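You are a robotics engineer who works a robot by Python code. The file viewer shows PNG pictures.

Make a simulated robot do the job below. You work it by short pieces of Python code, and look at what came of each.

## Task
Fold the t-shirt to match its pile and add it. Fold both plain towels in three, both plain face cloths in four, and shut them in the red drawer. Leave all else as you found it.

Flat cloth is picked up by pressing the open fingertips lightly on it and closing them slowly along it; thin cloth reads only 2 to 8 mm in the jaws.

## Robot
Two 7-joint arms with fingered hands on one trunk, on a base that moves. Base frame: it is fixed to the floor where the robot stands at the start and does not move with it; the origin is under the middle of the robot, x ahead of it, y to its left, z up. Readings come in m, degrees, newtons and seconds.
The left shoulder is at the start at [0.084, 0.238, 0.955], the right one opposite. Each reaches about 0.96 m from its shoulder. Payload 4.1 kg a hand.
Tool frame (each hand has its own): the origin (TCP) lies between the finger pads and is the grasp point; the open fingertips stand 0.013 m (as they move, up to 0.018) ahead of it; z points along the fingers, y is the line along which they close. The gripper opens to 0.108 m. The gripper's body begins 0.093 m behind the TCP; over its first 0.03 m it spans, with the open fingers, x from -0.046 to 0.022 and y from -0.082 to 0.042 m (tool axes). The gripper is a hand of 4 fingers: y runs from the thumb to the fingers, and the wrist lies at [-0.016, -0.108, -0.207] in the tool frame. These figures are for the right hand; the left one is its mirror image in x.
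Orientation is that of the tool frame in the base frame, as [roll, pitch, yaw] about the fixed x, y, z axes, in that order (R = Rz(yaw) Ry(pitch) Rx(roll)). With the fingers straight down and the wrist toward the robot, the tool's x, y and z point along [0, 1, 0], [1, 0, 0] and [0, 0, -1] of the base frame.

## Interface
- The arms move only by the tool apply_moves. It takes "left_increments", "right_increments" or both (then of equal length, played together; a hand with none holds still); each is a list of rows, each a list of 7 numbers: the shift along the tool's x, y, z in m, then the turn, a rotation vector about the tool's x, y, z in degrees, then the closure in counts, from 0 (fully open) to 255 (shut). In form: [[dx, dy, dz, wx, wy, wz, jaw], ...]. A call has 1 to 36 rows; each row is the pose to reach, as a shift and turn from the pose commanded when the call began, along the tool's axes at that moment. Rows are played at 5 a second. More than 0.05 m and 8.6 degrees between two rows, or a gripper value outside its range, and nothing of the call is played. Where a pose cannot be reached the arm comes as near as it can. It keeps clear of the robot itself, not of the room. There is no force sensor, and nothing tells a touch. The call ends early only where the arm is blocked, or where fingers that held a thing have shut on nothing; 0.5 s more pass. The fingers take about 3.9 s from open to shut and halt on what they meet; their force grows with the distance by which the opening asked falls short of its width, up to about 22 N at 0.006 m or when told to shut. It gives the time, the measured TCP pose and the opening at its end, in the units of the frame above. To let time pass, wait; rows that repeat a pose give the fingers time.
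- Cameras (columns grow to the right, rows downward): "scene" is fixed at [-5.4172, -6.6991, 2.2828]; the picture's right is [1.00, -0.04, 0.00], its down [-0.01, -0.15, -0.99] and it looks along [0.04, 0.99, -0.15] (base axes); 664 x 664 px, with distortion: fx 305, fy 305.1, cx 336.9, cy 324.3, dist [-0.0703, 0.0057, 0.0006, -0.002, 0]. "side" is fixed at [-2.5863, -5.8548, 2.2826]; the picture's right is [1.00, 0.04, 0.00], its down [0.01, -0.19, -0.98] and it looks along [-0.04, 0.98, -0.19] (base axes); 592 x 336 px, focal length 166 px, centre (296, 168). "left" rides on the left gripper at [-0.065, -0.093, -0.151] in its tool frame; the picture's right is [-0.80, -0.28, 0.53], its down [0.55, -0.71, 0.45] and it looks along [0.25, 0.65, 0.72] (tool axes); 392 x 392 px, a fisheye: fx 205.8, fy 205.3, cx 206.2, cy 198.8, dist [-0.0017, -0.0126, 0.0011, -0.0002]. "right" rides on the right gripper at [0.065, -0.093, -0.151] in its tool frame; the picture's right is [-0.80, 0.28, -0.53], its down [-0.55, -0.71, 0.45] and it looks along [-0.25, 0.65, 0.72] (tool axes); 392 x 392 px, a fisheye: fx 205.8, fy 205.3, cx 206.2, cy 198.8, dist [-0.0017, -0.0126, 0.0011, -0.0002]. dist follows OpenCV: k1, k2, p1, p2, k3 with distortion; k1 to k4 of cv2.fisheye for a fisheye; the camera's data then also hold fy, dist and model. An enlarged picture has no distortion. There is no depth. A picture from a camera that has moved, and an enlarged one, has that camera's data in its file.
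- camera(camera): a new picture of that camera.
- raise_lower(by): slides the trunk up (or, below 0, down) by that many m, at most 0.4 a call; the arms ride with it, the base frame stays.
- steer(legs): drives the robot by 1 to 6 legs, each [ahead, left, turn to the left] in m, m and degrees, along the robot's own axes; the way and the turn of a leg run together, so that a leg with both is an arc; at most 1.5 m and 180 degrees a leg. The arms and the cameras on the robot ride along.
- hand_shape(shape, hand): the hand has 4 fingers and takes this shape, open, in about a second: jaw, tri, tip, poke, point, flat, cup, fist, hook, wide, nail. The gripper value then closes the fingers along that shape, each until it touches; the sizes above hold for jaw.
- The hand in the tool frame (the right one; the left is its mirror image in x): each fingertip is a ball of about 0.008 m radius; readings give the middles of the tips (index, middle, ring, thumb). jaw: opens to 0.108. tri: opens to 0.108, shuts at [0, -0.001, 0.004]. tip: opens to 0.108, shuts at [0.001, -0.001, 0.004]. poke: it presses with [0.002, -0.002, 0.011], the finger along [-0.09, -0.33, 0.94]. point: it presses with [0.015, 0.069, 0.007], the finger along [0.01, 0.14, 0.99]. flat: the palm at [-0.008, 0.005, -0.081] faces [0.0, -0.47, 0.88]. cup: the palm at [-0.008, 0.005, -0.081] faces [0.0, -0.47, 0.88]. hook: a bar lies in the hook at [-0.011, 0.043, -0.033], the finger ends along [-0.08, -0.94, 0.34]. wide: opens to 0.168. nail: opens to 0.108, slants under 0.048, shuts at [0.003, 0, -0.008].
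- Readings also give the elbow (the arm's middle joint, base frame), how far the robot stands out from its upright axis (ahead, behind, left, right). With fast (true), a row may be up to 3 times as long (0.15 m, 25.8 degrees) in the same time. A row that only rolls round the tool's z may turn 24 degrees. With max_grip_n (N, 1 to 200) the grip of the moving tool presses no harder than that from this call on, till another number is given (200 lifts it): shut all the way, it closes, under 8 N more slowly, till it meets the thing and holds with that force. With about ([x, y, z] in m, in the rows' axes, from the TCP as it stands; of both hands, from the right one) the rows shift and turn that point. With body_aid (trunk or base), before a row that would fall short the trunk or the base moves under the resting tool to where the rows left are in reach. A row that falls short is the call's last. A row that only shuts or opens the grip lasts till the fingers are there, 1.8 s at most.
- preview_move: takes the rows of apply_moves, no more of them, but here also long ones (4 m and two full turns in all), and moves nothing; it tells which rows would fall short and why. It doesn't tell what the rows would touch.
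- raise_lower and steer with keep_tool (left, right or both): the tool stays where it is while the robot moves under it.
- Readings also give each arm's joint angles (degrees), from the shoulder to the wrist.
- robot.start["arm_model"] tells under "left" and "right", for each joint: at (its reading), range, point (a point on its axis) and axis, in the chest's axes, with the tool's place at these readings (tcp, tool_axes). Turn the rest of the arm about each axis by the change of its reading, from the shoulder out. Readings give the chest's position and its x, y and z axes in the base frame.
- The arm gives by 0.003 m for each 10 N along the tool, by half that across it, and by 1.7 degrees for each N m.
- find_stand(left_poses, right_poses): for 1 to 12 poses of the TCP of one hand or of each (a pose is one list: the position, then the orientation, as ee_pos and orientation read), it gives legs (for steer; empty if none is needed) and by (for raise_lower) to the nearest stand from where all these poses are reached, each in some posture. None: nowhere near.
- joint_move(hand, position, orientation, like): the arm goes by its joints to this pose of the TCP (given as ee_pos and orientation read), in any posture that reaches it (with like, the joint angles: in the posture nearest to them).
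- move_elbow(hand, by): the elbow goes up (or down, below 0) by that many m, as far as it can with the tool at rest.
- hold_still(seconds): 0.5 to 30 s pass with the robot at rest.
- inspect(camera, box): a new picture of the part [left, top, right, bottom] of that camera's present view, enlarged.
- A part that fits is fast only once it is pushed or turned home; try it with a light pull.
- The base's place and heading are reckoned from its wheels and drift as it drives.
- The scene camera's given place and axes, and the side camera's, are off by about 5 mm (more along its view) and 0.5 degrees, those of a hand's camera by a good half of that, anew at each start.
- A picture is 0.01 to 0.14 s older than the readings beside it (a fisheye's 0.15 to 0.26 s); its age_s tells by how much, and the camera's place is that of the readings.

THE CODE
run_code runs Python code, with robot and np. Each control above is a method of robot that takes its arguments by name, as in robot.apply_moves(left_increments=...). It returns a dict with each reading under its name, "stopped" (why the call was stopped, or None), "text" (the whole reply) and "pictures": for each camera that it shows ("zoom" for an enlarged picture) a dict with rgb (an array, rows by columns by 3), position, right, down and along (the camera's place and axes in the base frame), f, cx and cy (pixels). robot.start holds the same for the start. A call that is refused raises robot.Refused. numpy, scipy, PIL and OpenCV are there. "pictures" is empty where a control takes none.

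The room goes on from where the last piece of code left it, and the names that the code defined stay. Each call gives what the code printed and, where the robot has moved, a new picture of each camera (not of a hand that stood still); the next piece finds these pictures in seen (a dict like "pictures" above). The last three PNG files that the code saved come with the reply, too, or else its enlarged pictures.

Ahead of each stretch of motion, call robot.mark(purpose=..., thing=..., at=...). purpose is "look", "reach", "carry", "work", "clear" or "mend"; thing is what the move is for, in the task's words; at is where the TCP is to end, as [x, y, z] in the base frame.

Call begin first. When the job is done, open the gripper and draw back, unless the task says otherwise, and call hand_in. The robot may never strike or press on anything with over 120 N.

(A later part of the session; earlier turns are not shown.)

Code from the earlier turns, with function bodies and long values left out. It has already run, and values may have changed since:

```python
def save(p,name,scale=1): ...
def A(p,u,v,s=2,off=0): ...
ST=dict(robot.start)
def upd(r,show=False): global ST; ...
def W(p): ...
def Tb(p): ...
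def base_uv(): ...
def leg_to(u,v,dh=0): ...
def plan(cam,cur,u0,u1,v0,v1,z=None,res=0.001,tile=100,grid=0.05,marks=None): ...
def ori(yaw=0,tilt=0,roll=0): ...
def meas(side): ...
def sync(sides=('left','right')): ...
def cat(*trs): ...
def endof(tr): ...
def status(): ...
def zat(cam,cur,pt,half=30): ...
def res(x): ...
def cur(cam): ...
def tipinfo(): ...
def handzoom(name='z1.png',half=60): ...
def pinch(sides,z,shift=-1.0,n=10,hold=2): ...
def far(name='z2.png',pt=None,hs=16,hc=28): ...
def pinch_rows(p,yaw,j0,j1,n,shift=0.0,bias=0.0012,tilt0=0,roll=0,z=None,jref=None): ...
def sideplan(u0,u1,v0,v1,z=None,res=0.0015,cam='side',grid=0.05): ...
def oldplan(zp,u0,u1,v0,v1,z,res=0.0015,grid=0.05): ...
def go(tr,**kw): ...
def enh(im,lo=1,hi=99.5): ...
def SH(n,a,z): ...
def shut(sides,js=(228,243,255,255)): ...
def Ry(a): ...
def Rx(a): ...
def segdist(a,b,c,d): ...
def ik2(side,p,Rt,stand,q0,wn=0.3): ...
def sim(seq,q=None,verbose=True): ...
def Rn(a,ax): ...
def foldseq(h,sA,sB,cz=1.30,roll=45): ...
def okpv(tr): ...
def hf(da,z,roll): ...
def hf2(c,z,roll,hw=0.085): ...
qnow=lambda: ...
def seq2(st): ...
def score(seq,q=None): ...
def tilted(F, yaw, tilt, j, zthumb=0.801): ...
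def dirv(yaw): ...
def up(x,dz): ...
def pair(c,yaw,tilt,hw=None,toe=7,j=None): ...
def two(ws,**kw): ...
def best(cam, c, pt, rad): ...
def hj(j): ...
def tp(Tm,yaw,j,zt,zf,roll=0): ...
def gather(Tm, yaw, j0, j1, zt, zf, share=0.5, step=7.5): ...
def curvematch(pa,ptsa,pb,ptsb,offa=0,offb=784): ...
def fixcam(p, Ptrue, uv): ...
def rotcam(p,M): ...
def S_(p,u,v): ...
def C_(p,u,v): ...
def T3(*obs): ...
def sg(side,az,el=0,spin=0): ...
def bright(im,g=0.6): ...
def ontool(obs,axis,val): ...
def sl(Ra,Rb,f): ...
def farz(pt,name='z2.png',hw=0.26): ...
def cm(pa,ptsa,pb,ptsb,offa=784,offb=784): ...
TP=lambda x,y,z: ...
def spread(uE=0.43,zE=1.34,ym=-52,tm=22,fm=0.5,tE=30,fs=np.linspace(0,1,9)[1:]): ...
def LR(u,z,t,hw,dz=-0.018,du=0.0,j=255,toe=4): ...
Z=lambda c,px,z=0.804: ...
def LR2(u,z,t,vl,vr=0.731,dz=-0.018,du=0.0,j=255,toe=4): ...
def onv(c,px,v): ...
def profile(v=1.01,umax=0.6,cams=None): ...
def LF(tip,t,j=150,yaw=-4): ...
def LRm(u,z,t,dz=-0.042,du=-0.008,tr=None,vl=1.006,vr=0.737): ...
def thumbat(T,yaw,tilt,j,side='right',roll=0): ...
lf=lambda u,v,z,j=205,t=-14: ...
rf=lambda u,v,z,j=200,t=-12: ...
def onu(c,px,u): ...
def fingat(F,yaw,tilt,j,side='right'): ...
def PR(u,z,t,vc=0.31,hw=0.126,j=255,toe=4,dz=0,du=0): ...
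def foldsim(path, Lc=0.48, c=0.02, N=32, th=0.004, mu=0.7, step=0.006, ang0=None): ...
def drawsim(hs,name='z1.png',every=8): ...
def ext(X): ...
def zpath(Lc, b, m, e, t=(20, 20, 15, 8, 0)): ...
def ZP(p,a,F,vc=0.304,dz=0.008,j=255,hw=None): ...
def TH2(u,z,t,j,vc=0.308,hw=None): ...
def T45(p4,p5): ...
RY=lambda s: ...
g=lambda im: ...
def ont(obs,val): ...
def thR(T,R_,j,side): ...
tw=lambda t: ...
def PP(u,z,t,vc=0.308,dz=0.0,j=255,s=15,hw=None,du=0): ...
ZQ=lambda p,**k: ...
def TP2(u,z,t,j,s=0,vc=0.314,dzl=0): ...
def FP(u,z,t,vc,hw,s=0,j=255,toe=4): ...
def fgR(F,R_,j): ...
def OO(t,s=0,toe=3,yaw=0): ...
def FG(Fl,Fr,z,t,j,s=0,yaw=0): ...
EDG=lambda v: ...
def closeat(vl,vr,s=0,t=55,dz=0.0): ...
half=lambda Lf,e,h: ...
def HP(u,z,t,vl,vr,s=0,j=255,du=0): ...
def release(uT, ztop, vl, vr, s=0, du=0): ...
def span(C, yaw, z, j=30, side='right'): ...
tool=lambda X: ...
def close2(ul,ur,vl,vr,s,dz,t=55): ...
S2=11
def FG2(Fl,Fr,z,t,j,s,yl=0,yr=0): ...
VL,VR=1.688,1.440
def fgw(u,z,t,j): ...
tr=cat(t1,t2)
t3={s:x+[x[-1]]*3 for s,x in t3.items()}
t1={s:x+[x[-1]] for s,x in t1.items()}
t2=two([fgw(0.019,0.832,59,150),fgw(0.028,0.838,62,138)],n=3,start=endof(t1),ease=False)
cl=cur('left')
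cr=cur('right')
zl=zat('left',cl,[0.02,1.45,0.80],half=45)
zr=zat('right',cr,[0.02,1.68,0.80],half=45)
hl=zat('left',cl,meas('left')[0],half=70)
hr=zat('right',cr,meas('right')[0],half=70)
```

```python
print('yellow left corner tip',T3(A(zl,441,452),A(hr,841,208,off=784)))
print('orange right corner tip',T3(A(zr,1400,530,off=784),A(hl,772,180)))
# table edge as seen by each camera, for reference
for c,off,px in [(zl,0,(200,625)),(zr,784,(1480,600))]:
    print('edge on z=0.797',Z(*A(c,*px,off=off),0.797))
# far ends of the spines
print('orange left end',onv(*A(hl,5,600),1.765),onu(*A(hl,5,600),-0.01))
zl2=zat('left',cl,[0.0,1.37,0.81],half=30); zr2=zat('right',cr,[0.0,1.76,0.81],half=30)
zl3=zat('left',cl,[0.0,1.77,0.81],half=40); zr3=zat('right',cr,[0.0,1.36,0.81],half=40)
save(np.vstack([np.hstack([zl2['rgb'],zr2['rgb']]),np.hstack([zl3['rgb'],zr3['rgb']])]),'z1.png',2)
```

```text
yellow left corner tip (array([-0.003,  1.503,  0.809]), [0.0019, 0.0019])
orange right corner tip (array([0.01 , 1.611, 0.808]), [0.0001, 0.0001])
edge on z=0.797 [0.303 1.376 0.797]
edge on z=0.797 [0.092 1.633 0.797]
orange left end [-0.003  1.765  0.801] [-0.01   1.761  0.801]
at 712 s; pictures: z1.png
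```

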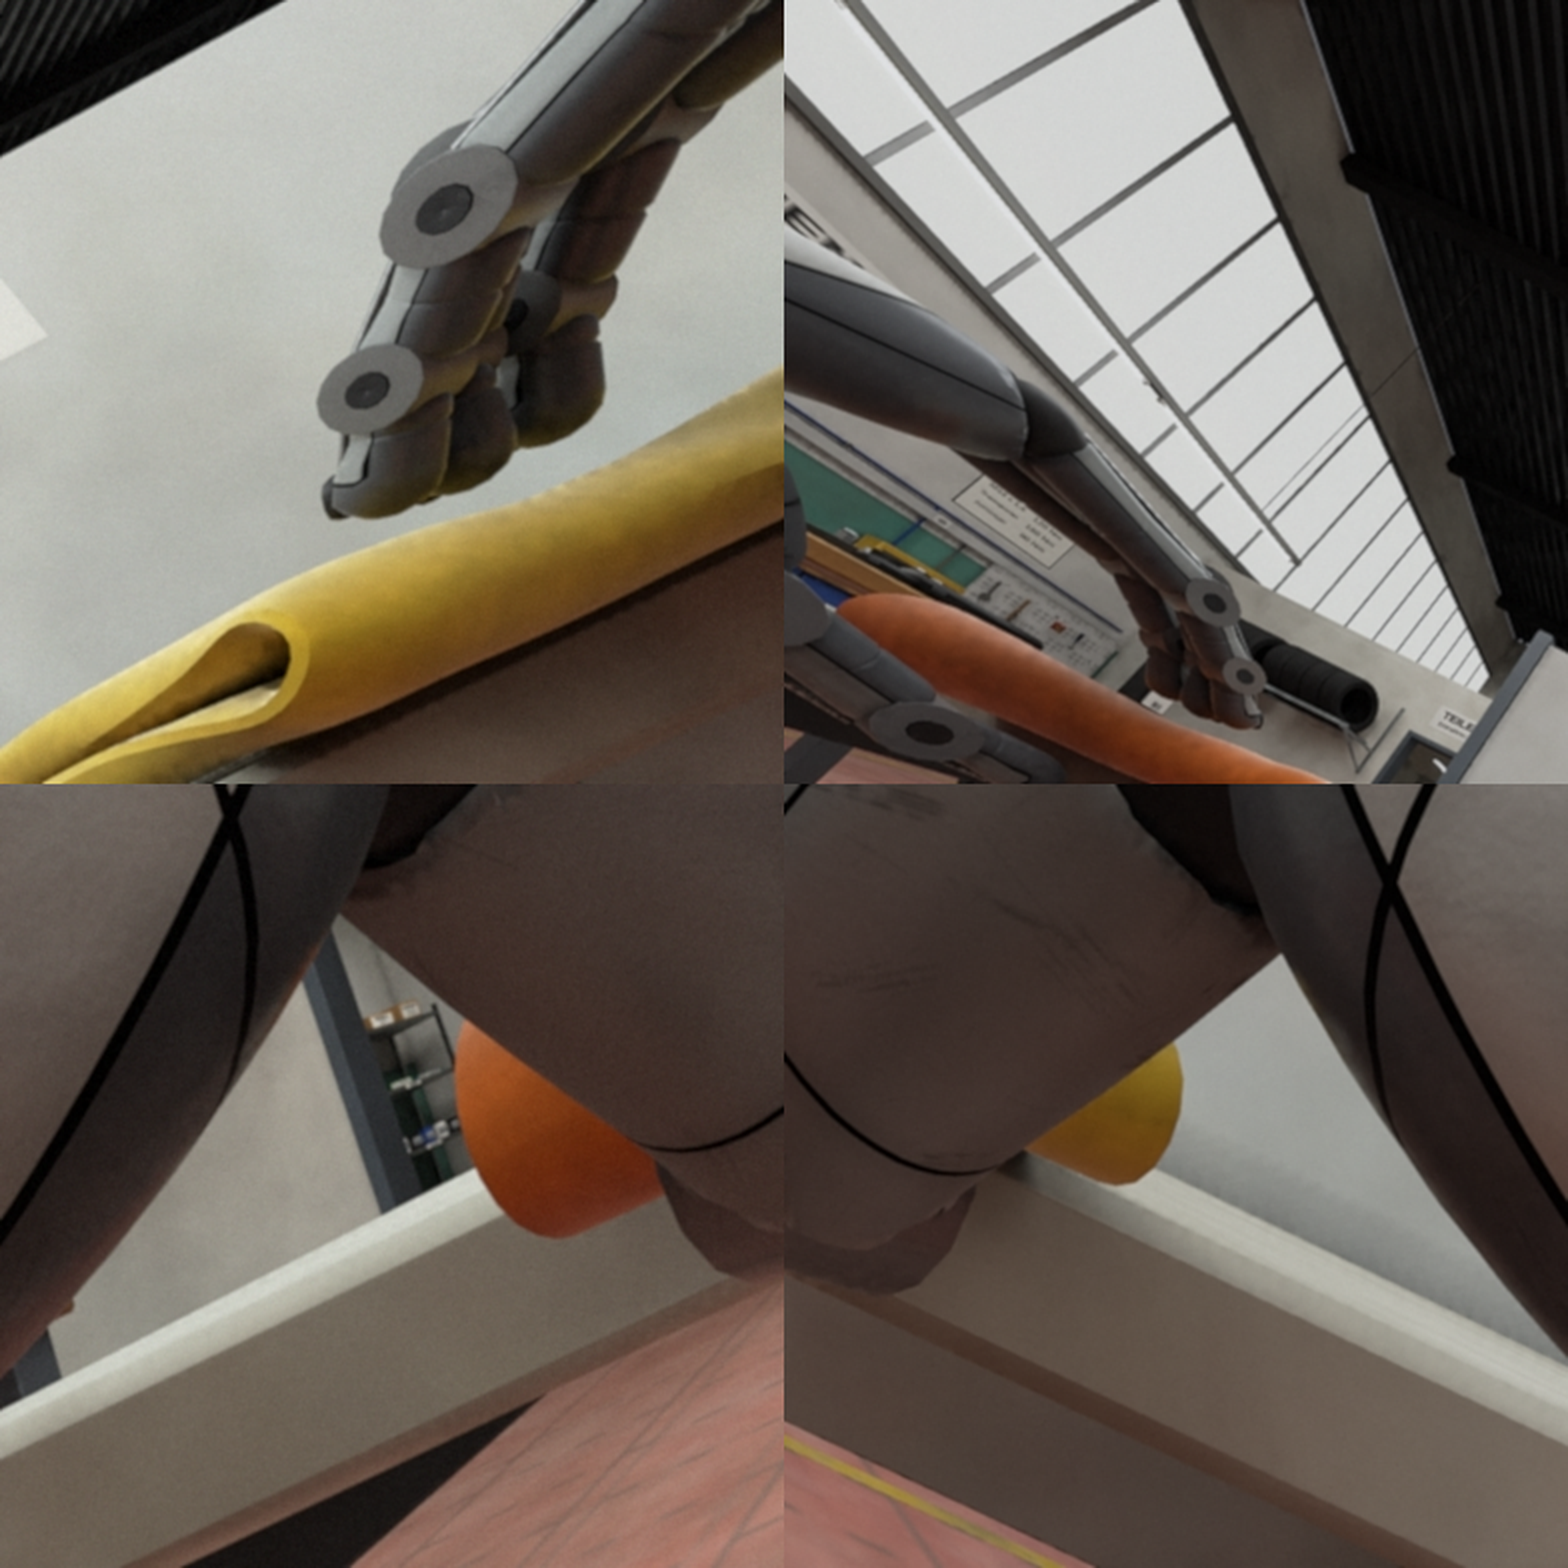

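```python
t3=two([fgw(0.028,0.832,64,185),fgw(0.0235,0.8275,65,220),fgw(0.020,0.825,65,255)],v=0.005,jr=11,ease=False)
t3={s:x+[x[-1]]*3 for s,x in t3.items()}
r=go(t3)
status(); tipinfo()
cl=cur('left'); cr=cur('right')
zl=zat('left',cl,[0.0,1.44,0.81],half=45); zr=zat('right',cr,[0.0,1.69,0.81],half=45)
save(np.hstack([zl['rgb'],zr['rgb']]),'z1.png',2)
handzoom('z2.png',70)
```

```text
left t=715 [0.0143 1.687  0.8196] err [ 0.0001 -0.0021  0.0002] 0.2deg gap 0.0 q [  35.   28. -113.   77.  -69.  -97.  144.] elb [-0.18  1.99  1.03]
right t=715 [0.012  1.4376 0.8193] err [-0.0001 -0.0012 -0.0001] 0.3deg gap 0.0 q [  12.   42.  -73.   79. -102.  -69.  154.] elb [-0.33  1.15  1.03]
left t=715 [0.0143 1.687  0.8196] err [ 0.0001 -0.0021  0.0002] 0.2deg gap 0.0 q [  35.   28. -113.   77.  -69.  -97.  144.] elb [-0.18  1.99  1.03]
right t=715 [0.012  1.4376 0.8193] err [-0.0001 -0.0012 -0.0001] 0.3deg gap 0.0 q [  12.   42.  -73.   79. -102.  -69.  154.] elb [-0.33  1.15  1.03]
left tips z [0.8159 0.8163 0.8114 0.7945] tool [ 0.0064  0.0054  0.0085  0.0055  0.0031  0.002  -0.0164  0.0053]
right tips z [0.8137 0.8136 0.8117 0.7939] tool [ 0.0042  0.0052  0.0059  0.0054  0.0034  0.0011 -0.0175  0.0037]
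at 715 s; pictures: scene, right, left, side, z1.png, z2.png
```

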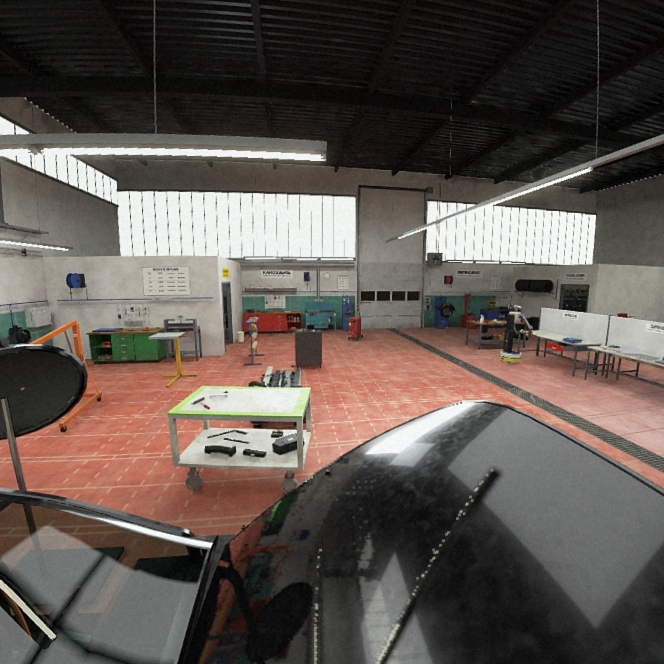

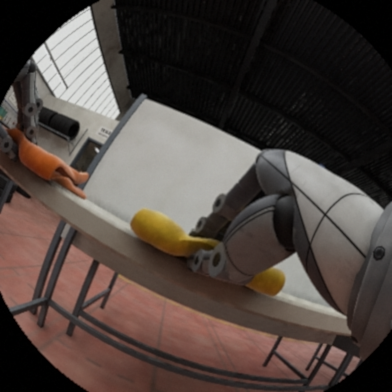

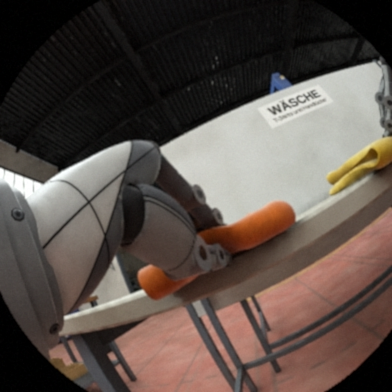

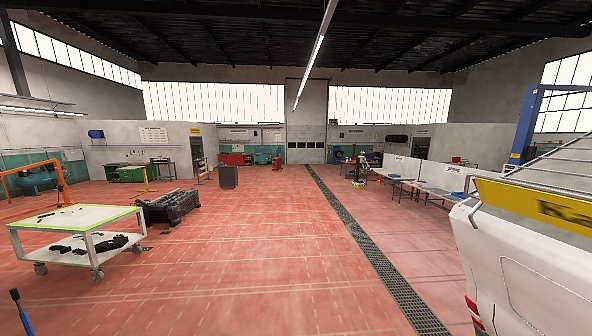

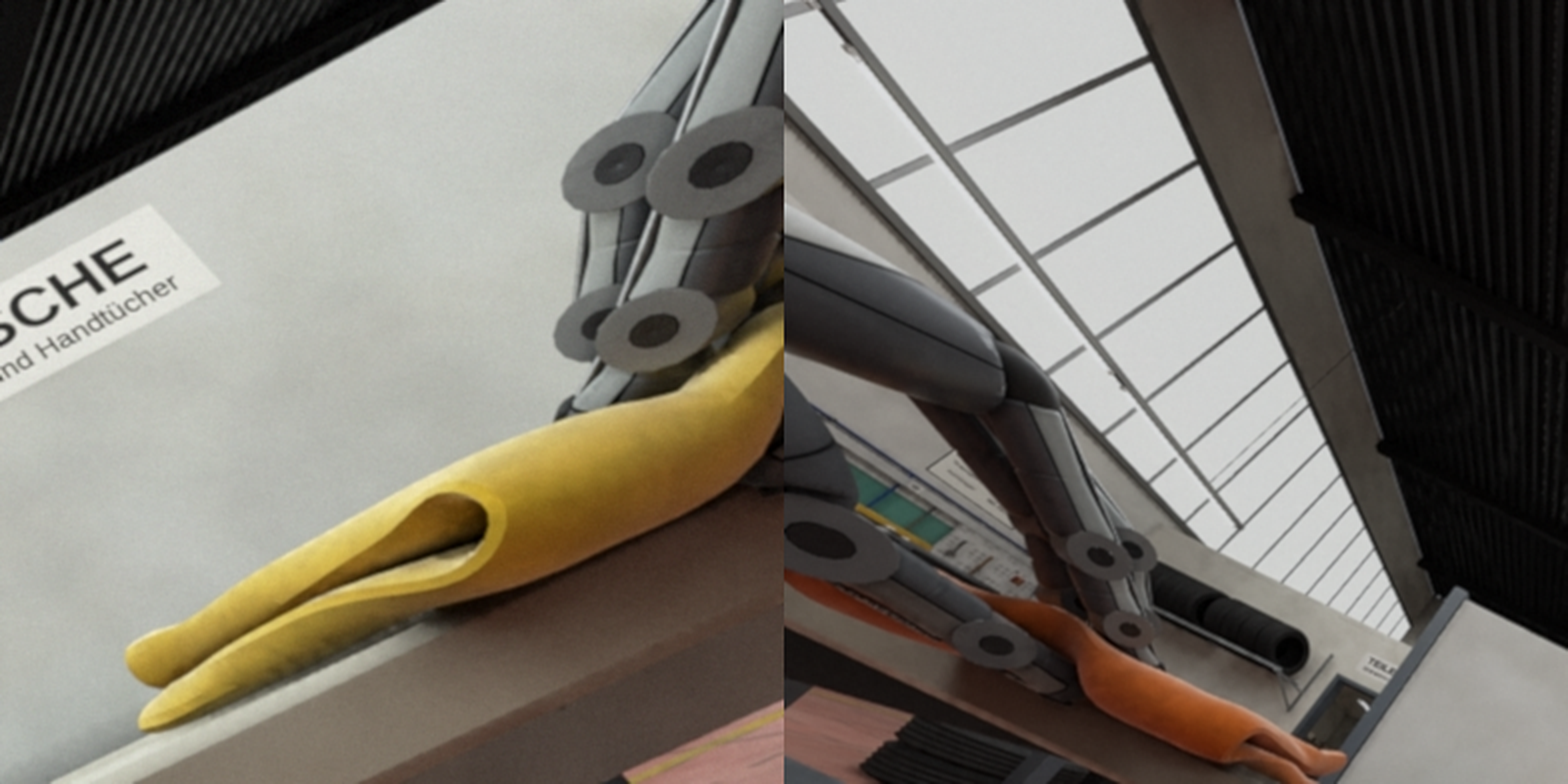

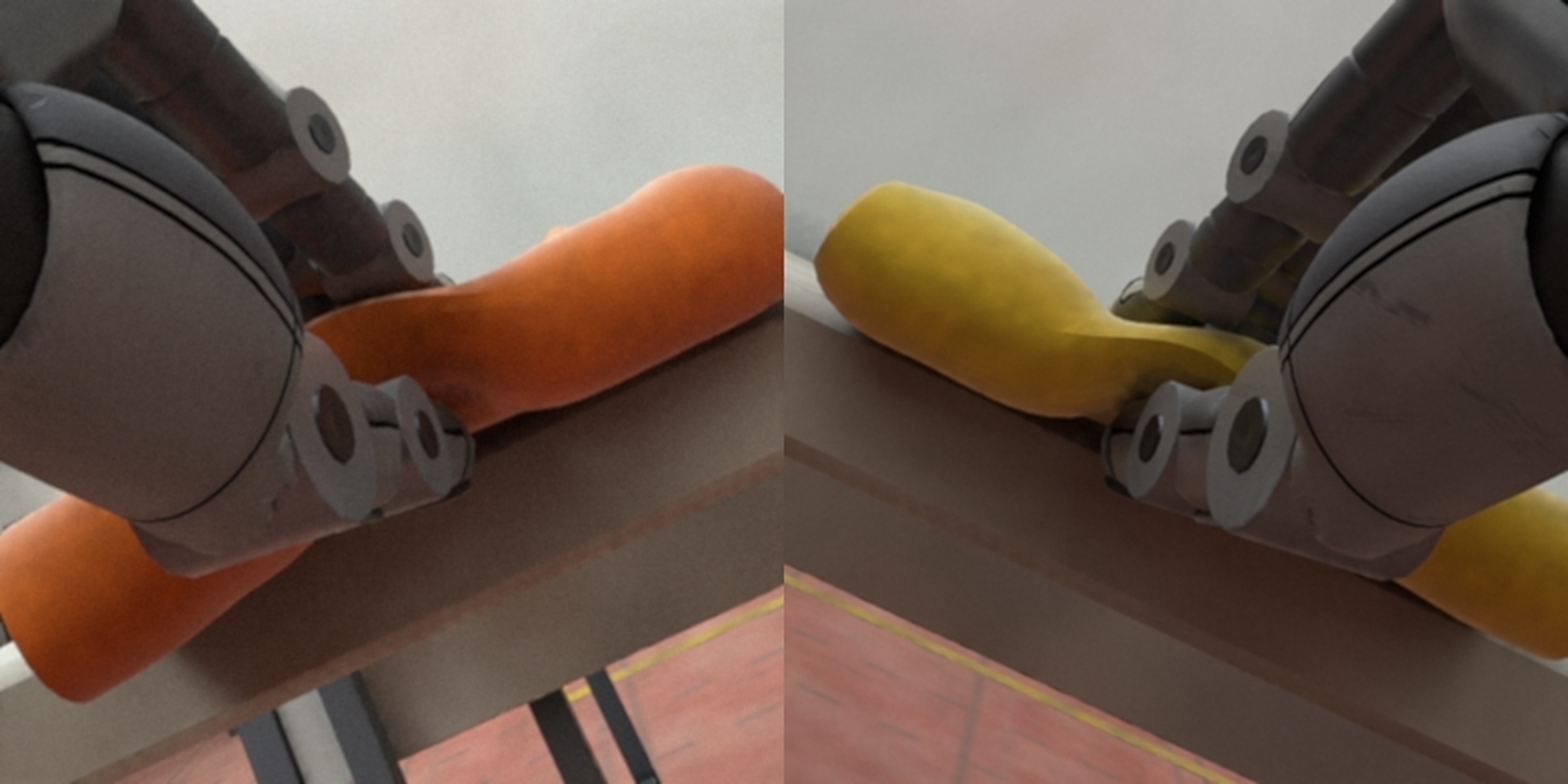

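```python
def HH(u,z,t,vl,vr,j=255,du=0): return HP(u,z,t,vl,vr,S2,j,du)
robot.mark(purpose='carry',thing='folded face cloths',at=[float(x) for x in W([-0.11,0.39,0.70])])
ws=[HH(0.018,0.855,57,1.689,1.441),HH(0.04,0.91,38,1.692,1.452),HH(0.068,0.965,18,1.702,1.505),HH(0.075,0.985,8,1.706,1.535)]
tr=two(ws,v=0.022,w=5.5)
print(len(tr['left']))
r=go(tr)
status(); tipinfo()
cl=cur('left'); cr=cur('right')
zl=zat('left',cl,[0.08,1.62,0.92],half=110); zr=zat('right',cr,[0.08,1.62,0.92],half=110)
save(np.hstack([zl['rgb'],zr['rgb']]),'z1.png',2)
cs,cc=farz([0.08,1.62,0.92],hw=0.22)
```

```text
13
left t=718 [0.0752 1.7039 0.985 ] err [ 0.0002 -0.0021  0.    ] 0.2deg gap 0.0 q [ 64.  54. -98. 130.   8. -70. 115.] elb [-0.09  2.09  1.26]
right t=718 [0.075  1.5339 0.9846] err [-0.     -0.0011 -0.0004] 0.4deg gap 0.0 q [ 42.  48. -71. 129.   9. -76.  91.] elb [-0.16  1.15  1.14]
left t=718 [0.0752 1.7039 0.985 ] err [ 0.0002 -0.0021  0.    ] 0.2deg gap 0.0 q [ 64.  54. -98. 130.   8. -70. 115.] elb [-0.09  2.09  1.26]
right t=718 [0.075  1.5339 0.9846] err [-0.     -0.0011 -0.0004] 0.4deg gap 0.0 q [ 42.  48. -71. 129.   9. -76.  91.] elb [-0.16  1.15  1.14]
left tips z [0.9756 0.9718 0.971  0.9697] tool [ 0.004   0.0038  0.0064  0.0046  0.0013  0.0012 -0.0178  0.0048]
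right tips z [0.9749 0.9697 0.9707 0.9677] tool [ 0.0017  0.0037  0.0041  0.0057  0.0007  0.0011 -0.0191  0.0062]
at 719 s; pictures: scene, right, left, side, z1.png, z2.png
```

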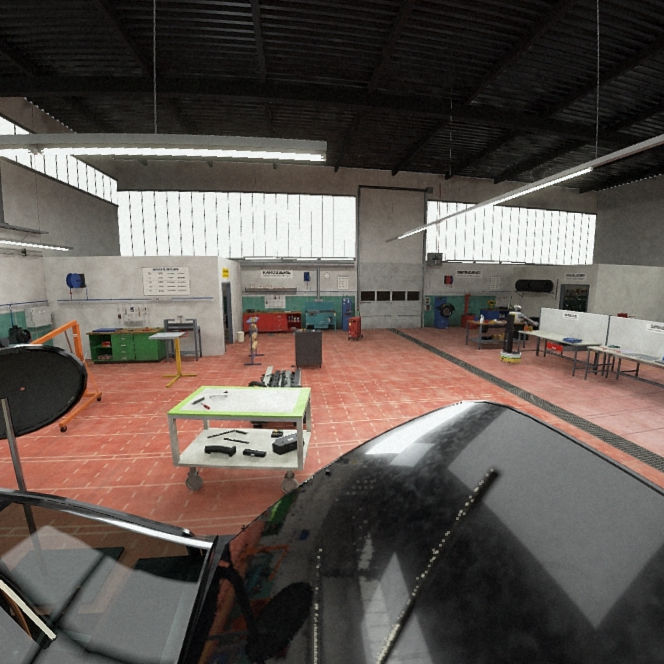

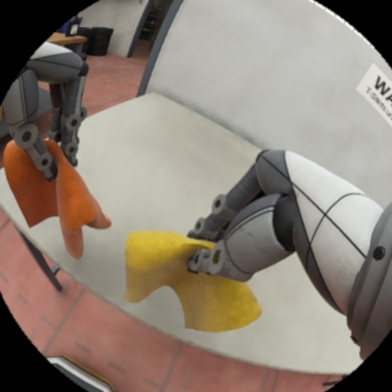

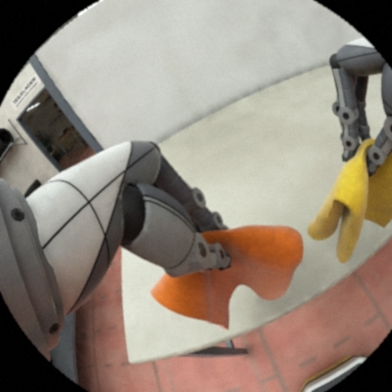

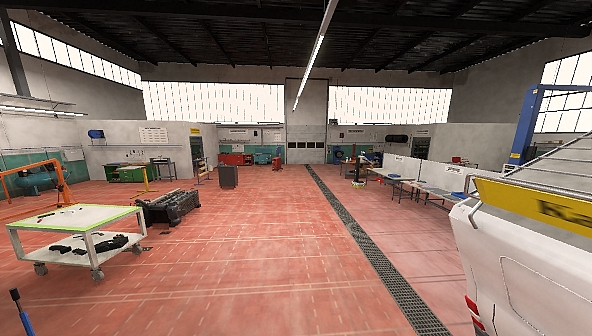

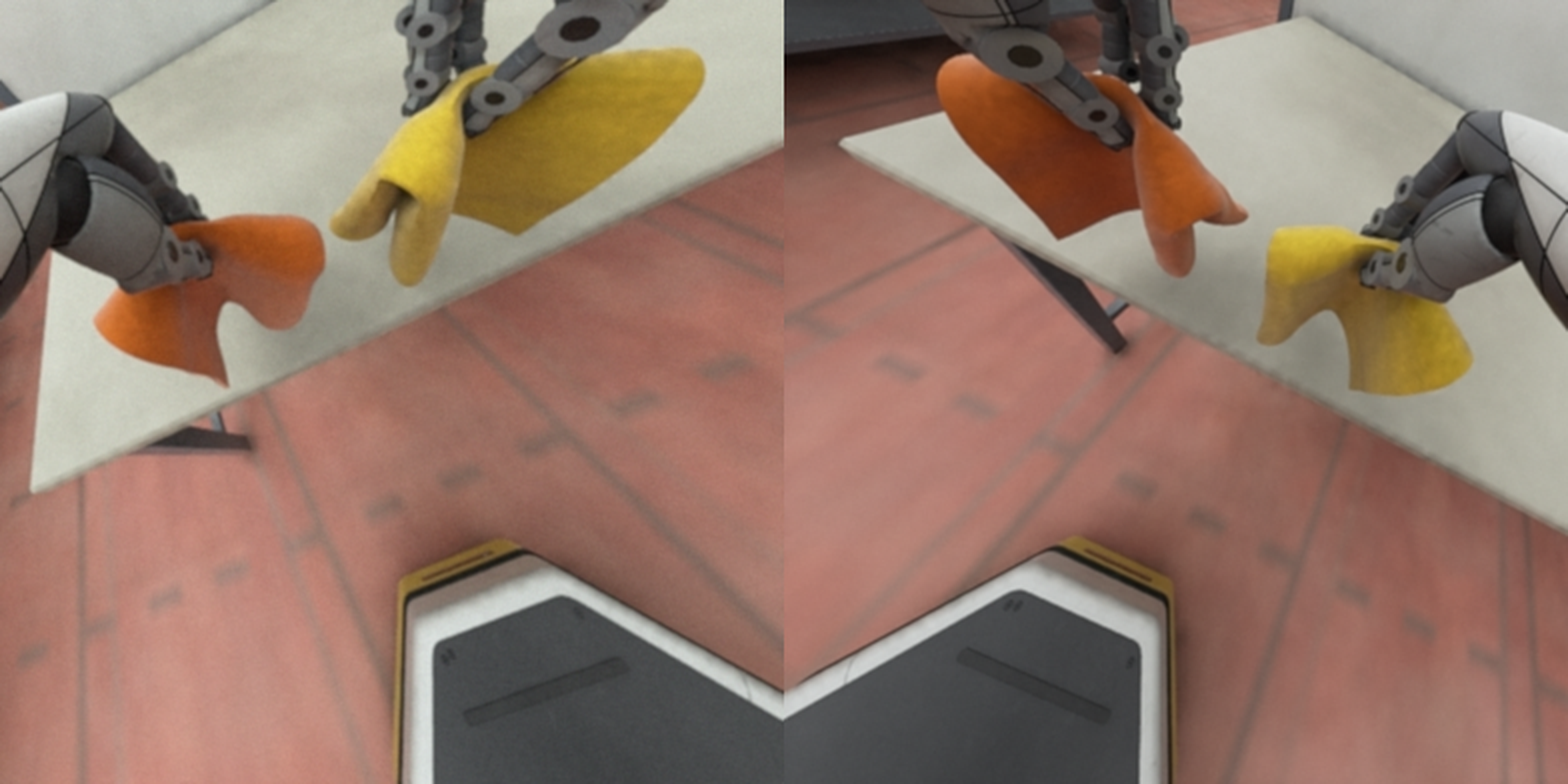

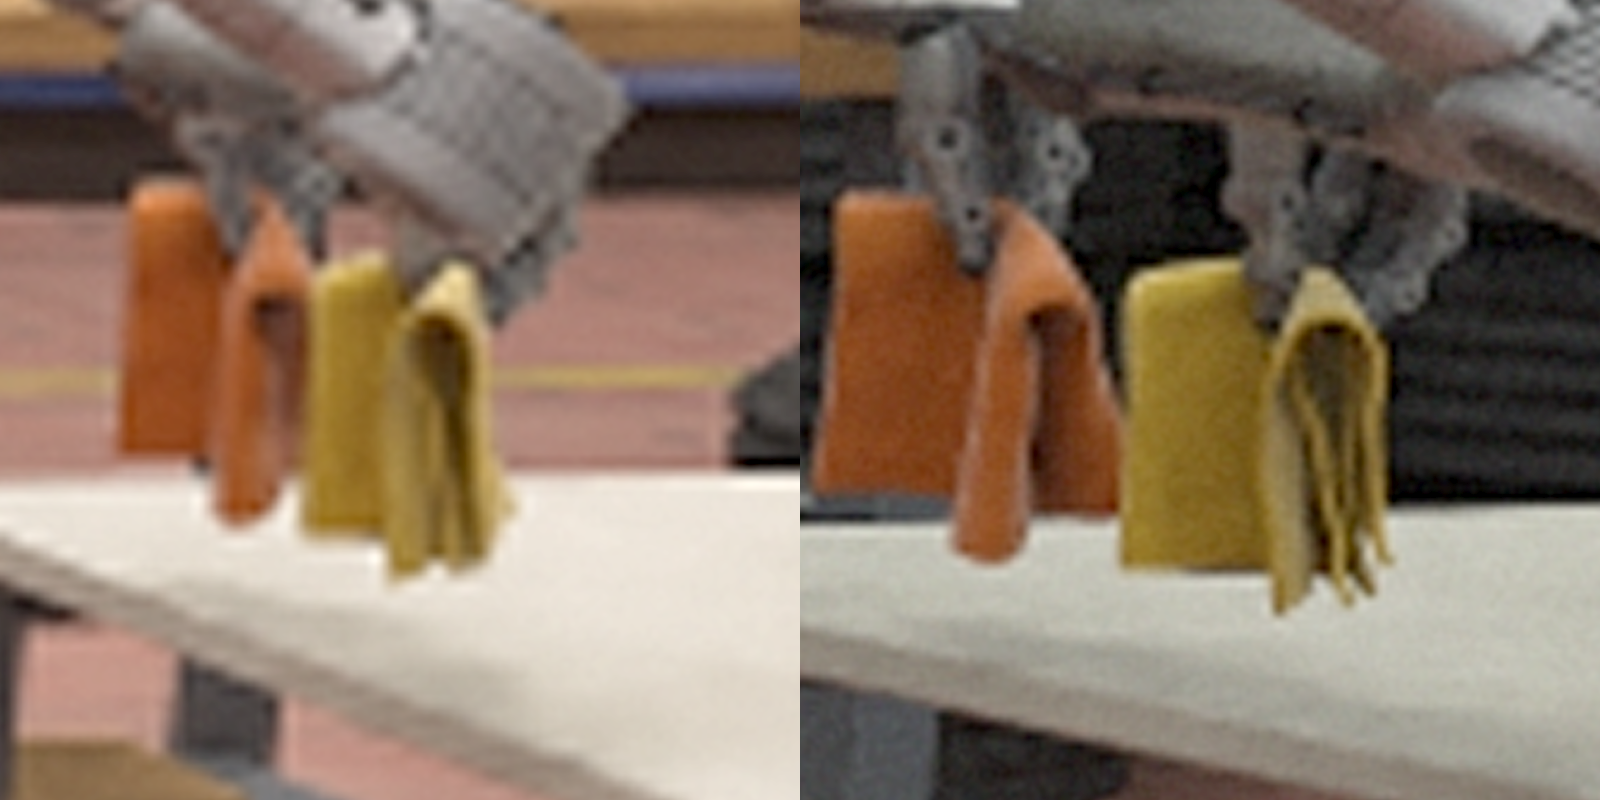

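```python
leg=leg_to(-0.815,0.305,0)
print(leg,{k:v for k,v in ST.items() if 'stands' in k or 'ahead' in k})
r=robot.steer(legs=[leg]); upd(r); sync()
print(r['stopped'],base_uv()); status(); tipinfo()
```

```text
[-0.33315411977065906, -1.318466961626795, 0.5999999999999992] {'stands out': [0.6, 0.29, 0.55, 0.54]}
None (np.float64(-0.8137217946876557), np.float64(0.28740301120604295), np.float64(1.2999999999999998))
left t=729 [-0.2664  0.3907  0.9847] err [0. 0. 0.] 0.0deg gap 0.0 q [ 64.  54. -98. 130.   8. -70. 116.] elb [-0.45  0.77  1.26]
right t=729 [-0.2599  0.2206  0.9844] err [0. 0. 0.] 0.0deg gap 0.0 q [ 42.  48. -71. 129.   9. -76.  91.] elb [-0.48 -0.17  1.14]
left tips z [0.9739 0.9696 0.9707 0.9694] tool [ 0.0033  0.0053  0.0058  0.0064  0.0013  0.0012 -0.0178  0.0048]
right tips z [0.9741 0.9695 0.9705 0.9692] tool [ 0.0035  0.0045  0.0041  0.0057  0.0007  0.0011 -0.0182  0.0046]
at 729 s; pictures: scene, right, left, side
```

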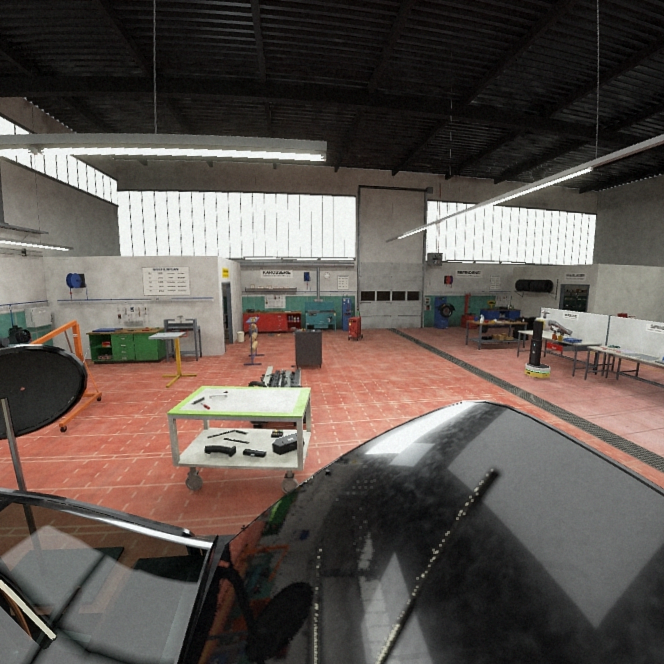

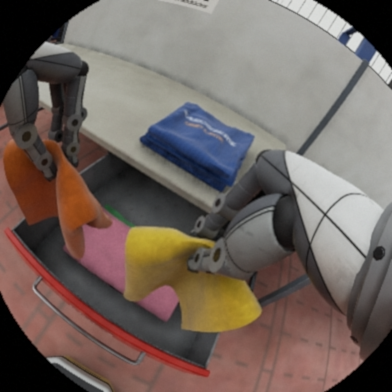

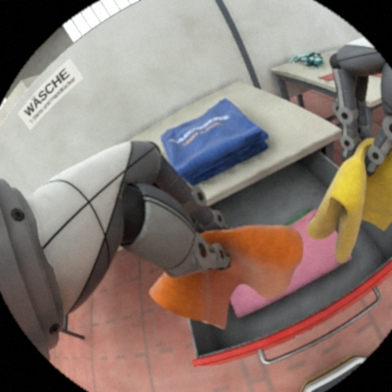

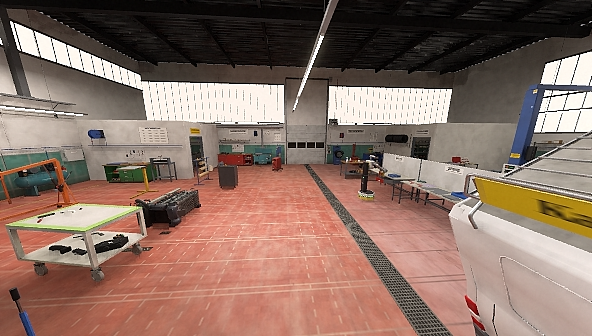

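```python
cl=cur('left'); cr=cur('right')
a=plan('left',cl,-0.42,0.06,0.0,0.60,z=0.665,res=0.0008)
b=plan('right',cr,-0.42,0.06,0.0,0.60,z=0.665,res=0.0008)
save(np.hstack([a,b]),'pl.png',1)
a=plan('left',cl,-0.42,0.06,0.0,0.60,z=0.765,res=0.0008)
b=plan('right',cr,-0.42,0.06,0.0,0.60,z=0.765,res=0.0008)
save(np.hstack([a,b]),'pl2.png',1)
a=plan('left',cl,-0.1,0.48,0.0,0.60,z=0.80,res=0.0008)
b=plan('right',cr,-0.1,0.48,0.0,0.60,z=0.80,res=0.0008)
save(np.hstack([a,b]),'pl3.png',1)
```

```text
at 731 s; pictures: pl.png, pl2.png, pl3.png
```

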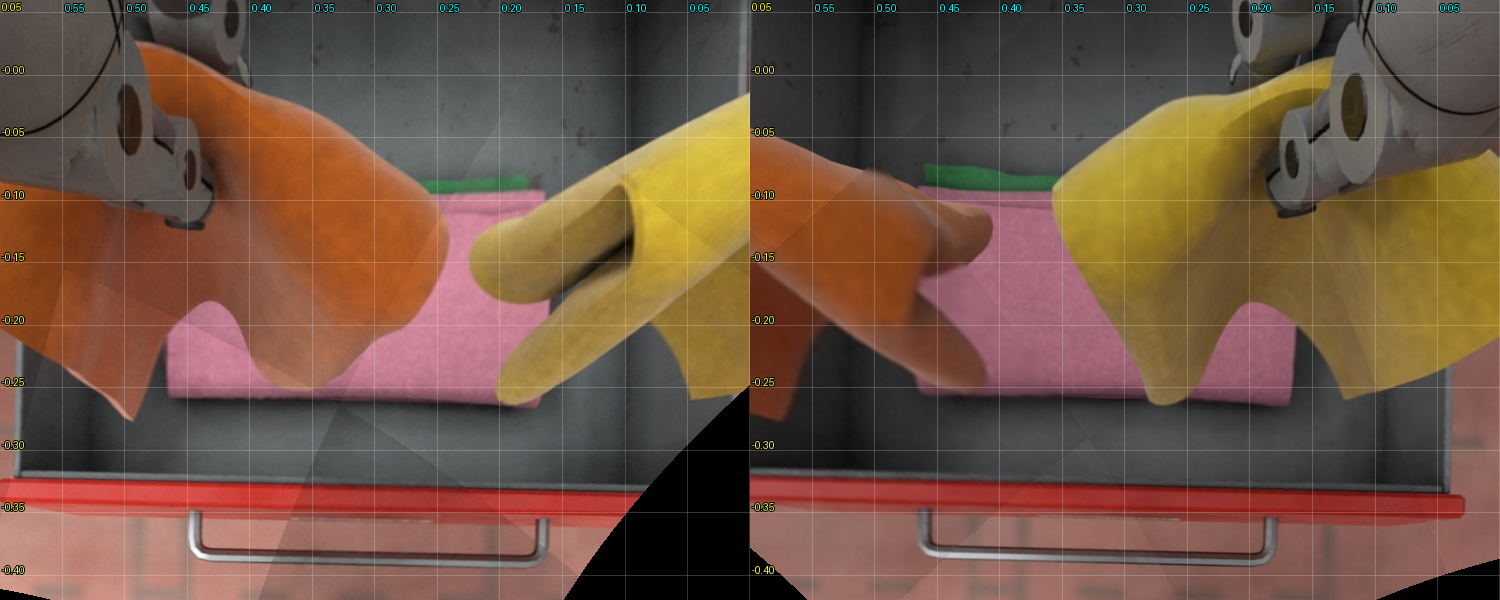

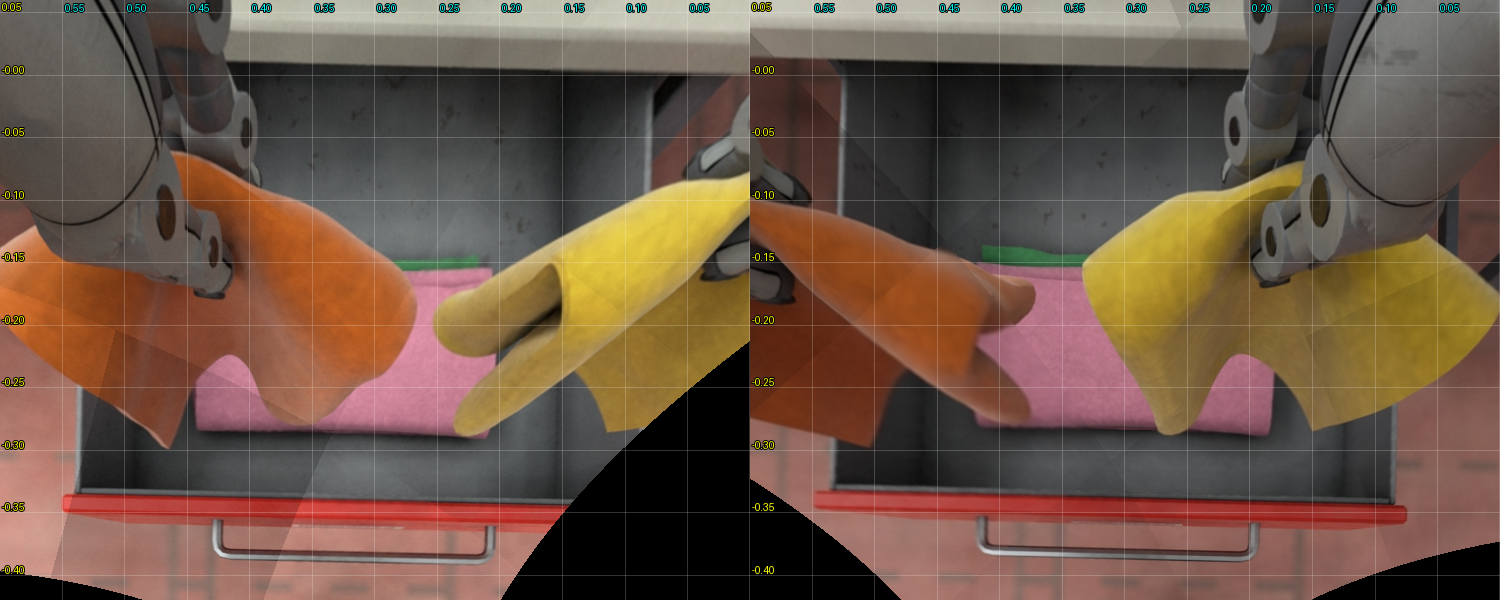

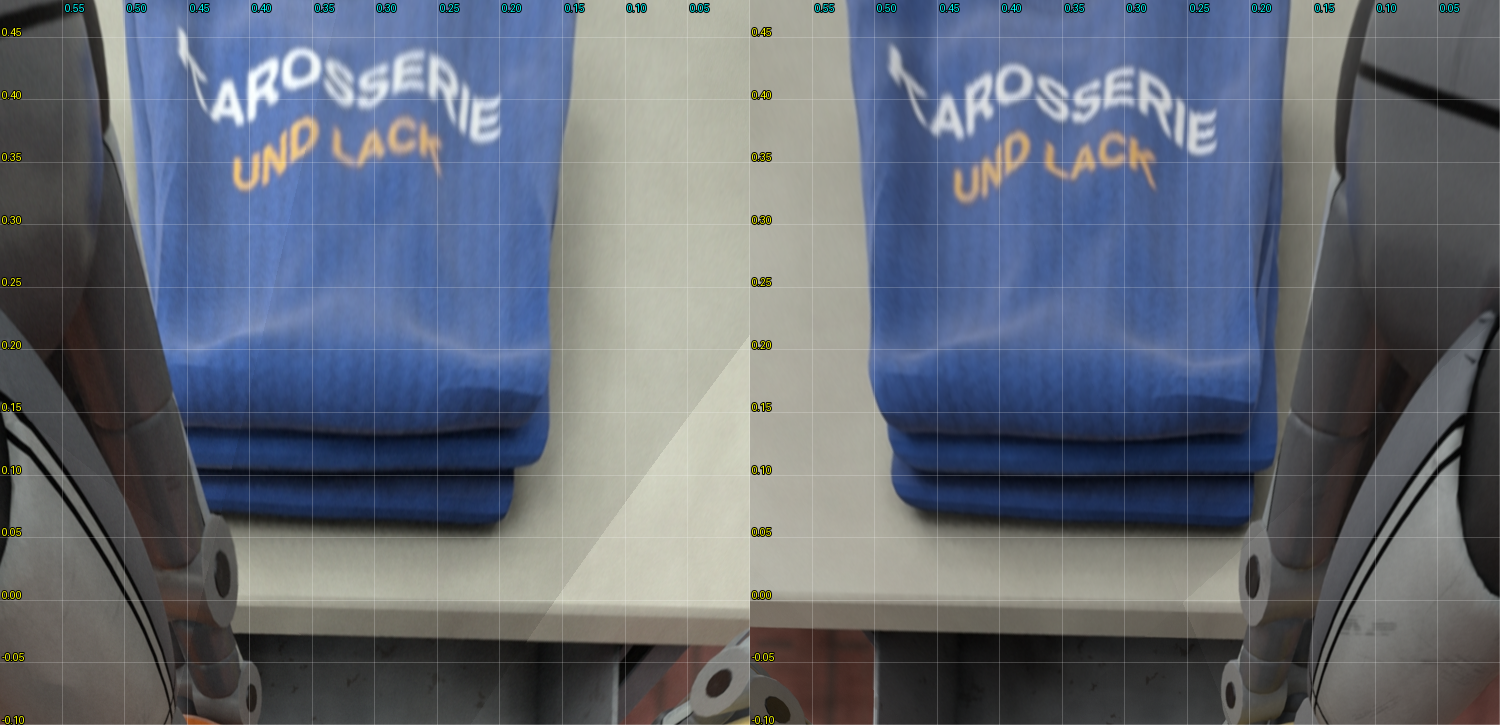

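```python
Cl=Tb(cl['position']); Cr=Tb(cr['position']); print(Cl,Cr)
def tri2(pl,pr,z=0.665):
    a=np.r_[pl,z]-Cl; b=np.r_[pr,z]-Cr
    t=np.linalg.lstsq(np.c_[a,-b],Cr-Cl,rcond=None)[0]
    return ((Cl+t[0]*a+Cr+t[1]*b)/2)
L=meas('left')[0]; R_=meas('right')[0]
for n,pl,pr,T in [('or inner',(-0.25,0.352),(-0.25,0.42),L),('or outer',(-0.276,0.494),(-0.277,0.574),L),('ye inner',(-0.263,0.19),(-0.263,0.27),R_),('ye outer',(-0.258,0.048),(-0.258,0.126),R_)]:
    X=tri2(pl,pr); print(n,X.round(3),(X-T).round(3))
def atz(C,p,z): 
    d=np.r_[p,0.665]-C; return C+d*(z-C[2])/d[2]
print('or far inner',(atz(Cr,(-0.12,0.41),0.86)-L).round(3),'ye far inner',(atz(Cl,(-0.15,0.22),0.86)-R_).round(3))
print('or ridge near half',(atz(Cl,(-0.181,0.432),0.86)-L).round(3),'ye ridge',(atz(Cr,(-0.183,0.197),0.86)-R_).round(3))
cs,cc=farz([-0.26,0.31,0.90],hw=0.24)
```

```text
[-0.3808  0.3605  1.1304] [-0.3756  0.2456  1.1335]
or inner [-0.298  0.355  0.839] [-0.031 -0.036 -0.146]
or outer [-0.318  0.439  0.858] [-0.052  0.048 -0.127]
ye inner [-0.31   0.26   0.856] [-0.05   0.039 -0.128]
ye outer [-0.306  0.174  0.853] [-0.046 -0.047 -0.131]
or far inner [ 0.04  -0.049 -0.125] ye far inner [ 0.013  0.058 -0.124]
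or ridge near half [ 0.002  0.011 -0.125] ye ridge [-0.003 -0.003 -0.124]
at 731 s; pictures: z2.png
```

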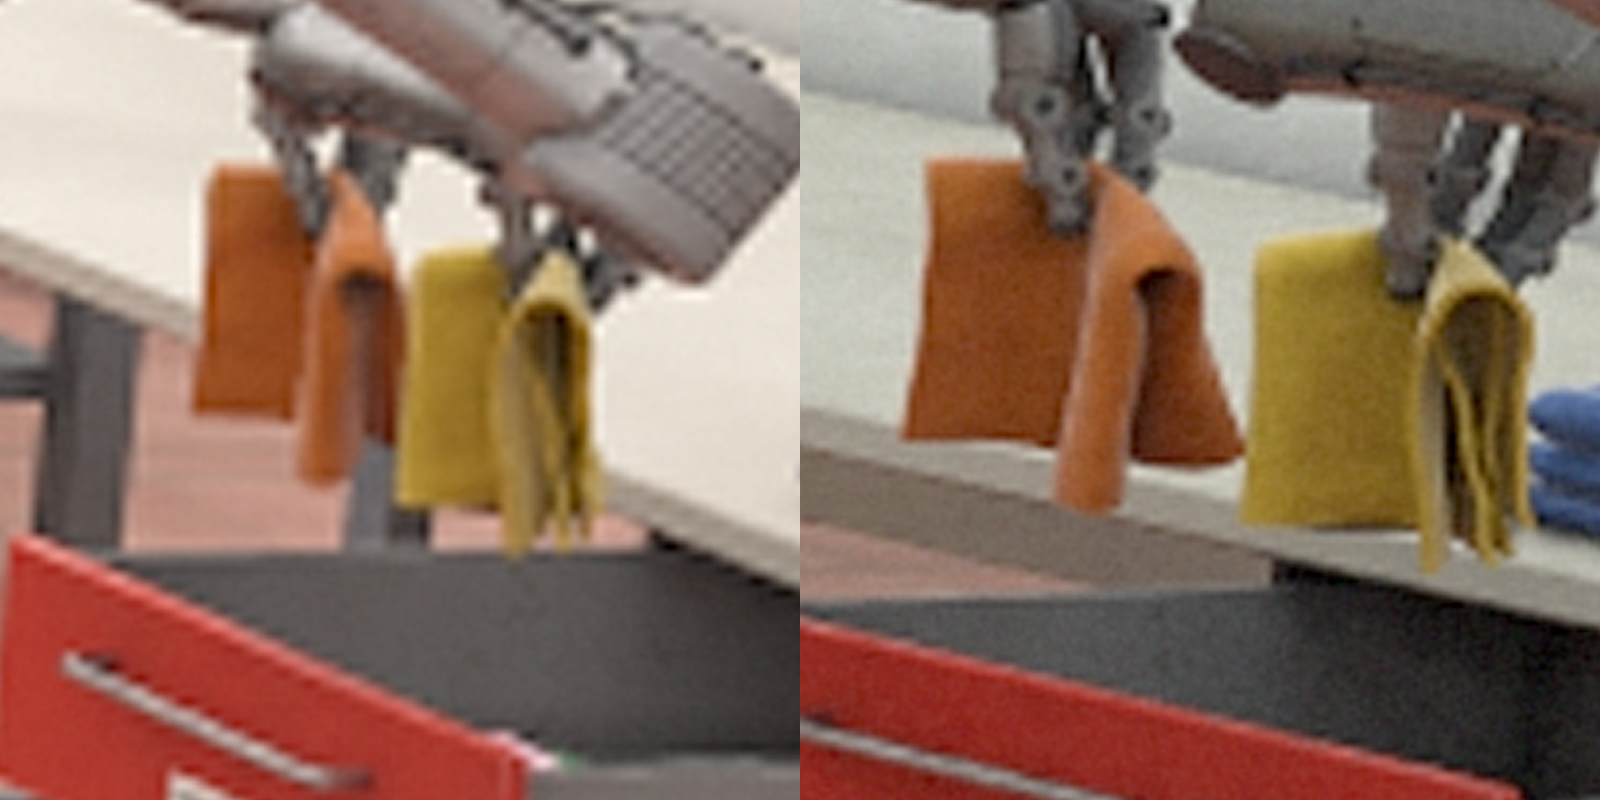

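```python
YW=-1.3; DL,DR=0.404,0.240
def DD(u,z,t,j=255,sl_=16,sr_=11,vl=None,vr=None):
    vl=DL if vl is None else vl; vr=DR if vr is None else vr
    k=np.tan(np.radians(YW))
    Rl=ori(YW-3,t)@RY(-sl_); Rr=ori(YW+3,t)@RY(sr_)
    dv=k*(u+0.18)
    return ((np.array([u-k*(vl-0.316),vl+dv,z]),Rl,j),(np.array([u-k*(vr-0.316),vr+dv,z]),Rr,j))
path=[DD(-0.268,0.87,5),DD(-0.295,0.78,-12),DD(-0.20,0.765,-12),DD(-0.118,0.705,-2),DD(-0.115,0.70,15,130)]
print(ST['chest'] if 'chest' in ST else [k for k in ST])
for ch in (1.20,1.14):
    print(ch); sim([((*base_uv(),ch),w[0],w[1]) for w in path],q=qnow())
```

```text
['stopped', 'text', 'time', 'left_ee_pos', 'left_orientation', 'left_finger_gap', 'left_shape', 'left_fingertips', 'left_joint angles', 'left_elbow', 'right_ee_pos', 'right_orientation', 'right_finger_gap', 'right_shape', 'right_fingertips', 'right_joint angles', 'right_elbow', 'trunk travel left (down, up)', 'robot x, y, heading', 'stands out', 'chest position', 'chest axes', 'pictures', 'arm_model', "left joints allow a turn about the tool's z of", "right joints allow a turn about the tool's z of", 'left hand out of reach, approached as far as the arm can', 'stopped in row 10 (left hand)', 'cut short', 'stopped in row 6 (left hand)']
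1.2
 L e0.000 [ 60  61 -92 130  11 -58 110] elb[-0.47  0.8   1.14] R e0.000 [ 43  42 -70 130  13 -85  93] elb[-0.46 -0.15  1.  ] d=0.20
 L e0.000 [ 57  55 -93 122  28 -53 102] elb[-0.46  0.79  1.1 ] R e0.000 [ 39  39 -69 121  26 -81  89] elb[-0.47 -0.13  0.97] d=0.20
 L e0.000 [ 59  49 -89 105  40 -47  89] elb[-0.44  0.75  1.1 ] R e0.000 [ 44  35 -65 104  33 -72  80] elb[-0.44 -0.11  0.99] d=0.20
 L e0.000 [ 52  39 -83  84  29 -36  85] elb[-0.44  0.7   1.03] R e0.000 [ 45  30 -70  84  22 -54  80] elb[-0.44 -0.07  0.97] d=0.20
 L e0.000 [ 37  36 -70  81  -6 -31  94] elb[-0.5   0.71  0.96] R e0.000 [ 39  30 -73  82  -8 -47  96] elb[-0.47 -0.08  0.94] d=0.20
1.14
 L e0.000 [ 66  64 -90 136  20 -60 108] elb[-0.47  0.81  1.12] R e0.000 [ 49  43 -66 135  21 -91  93] elb[-0.43 -0.14  0.97] d=0.20
 L e0.000 [ 62  59 -90 129  35 -57 101] elb[-0.46  0.79  1.08] R e0.000 [ 44  41 -65 128  32 -87  90] elb[-0.45 -0.14  0.94] d=0.20
 L e0.000 [ 64  53 -86 111  46 -51  88] elb[-0.43  0.76  1.07] R e0.000 [ 48  38 -62 110  38 -78  80] elb[-0.43 -0.11  0.95] d=0.20
 L e0.000 [ 56  43 -82  92  33 -42  84] elb[-0.43  0.72  1.  ] R e0.000 [ 50  34 -71  92  27 -59  81] elb[-0.42 -0.09  0.95] d=0.20
 L e0.000 [ 42  41 -72  91   1 -38  92] elb[-0.49  0.73  0.93] R e0.000 [ 42  34 -72  92  -2 -54  93] elb[-0.45 -0.1   0.91] d=0.20
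at 731 s; pictures: none, as the robot has not moved
```

```python
r=robot.raise_lower(by=-0.12); upd(r); sync()
print(r['stopped']); status()
ws=[DD(-0.275,0.835,0,sl_=13.5,vl=0.399,vr=0.232),DD(-0.291,0.805,-8,sl_=15),DD(-0.295,0.783,-12)]
tr=two(ws,v=0.014,w=4)
full=cat(tr,two([DD(-0.25,0.776,-13),DD(-0.20,0.765,-12),DD(-0.155,0.737,-8),DD(-0.12,0.712,-2)],v=0.016,w=4,start=endof(tr)))
print(len(tr['left']),okpv(full))
r=go(tr)
status()
cl=cur('left'); cr=cur('right')
zl=zat('left',cl,[-0.28,0.28,0.71],half=95); zr=zat('right',cr,[-0.28,0.36,0.71],half=95)
save(bright(np.hstack([zl['rgb'],zr['rgb']]),0.8),'z1.png',2)
```

```text
None
left t=733 [-0.2669  0.3905  0.8658] err [0. 0. 0.] 0.0deg gap 0.0 q [ 64.  54. -98. 130.   8. -70. 115.] elb [-0.45  0.77  1.14]
right t=733 [-0.2604  0.2208  0.8655] err [0. 0. 0.] 0.0deg gap 0.0 q [ 42.  48. -71. 129.   9. -76.  91.] elb [-0.48 -0.17  1.02]
9 (True, 'every row is in reach\nleft ')
left t=736 [-0.2931  0.4061  0.7817] err [-0.0001 -0.0005 -0.0013] 0.2deg gap 0.0 q [  63.   55. -100.  122.   26.  -50.  108.] elb [-0.45  0.78  1.14]
right t=736 [-0.2964  0.2417  0.7821] err [ 0.0003 -0.0009 -0.0009] 0.2deg gap 0.0 q [ 42.  41. -72. 121.  27. -79.  91.] elb [-0.47 -0.14  1.  ]
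left t=736 [-0.2931  0.4061  0.7817] err [-0.0001 -0.0005 -0.0013] 0.2deg gap 0.0 q [  63.   55. -100.  122.   26.  -50.  108.] elb [-0.45  0.78  1.14]
right t=736 [-0.2964  0.2417  0.7821] err [ 0.0003 -0.0009 -0.0009] 0.2deg gap 0.0 q [ 42.  41. -72. 121.  27. -79.  91.] elb [-0.47 -0.14  1.  ]
at 737 s; pictures: scene, right, left, side, z1.png
```

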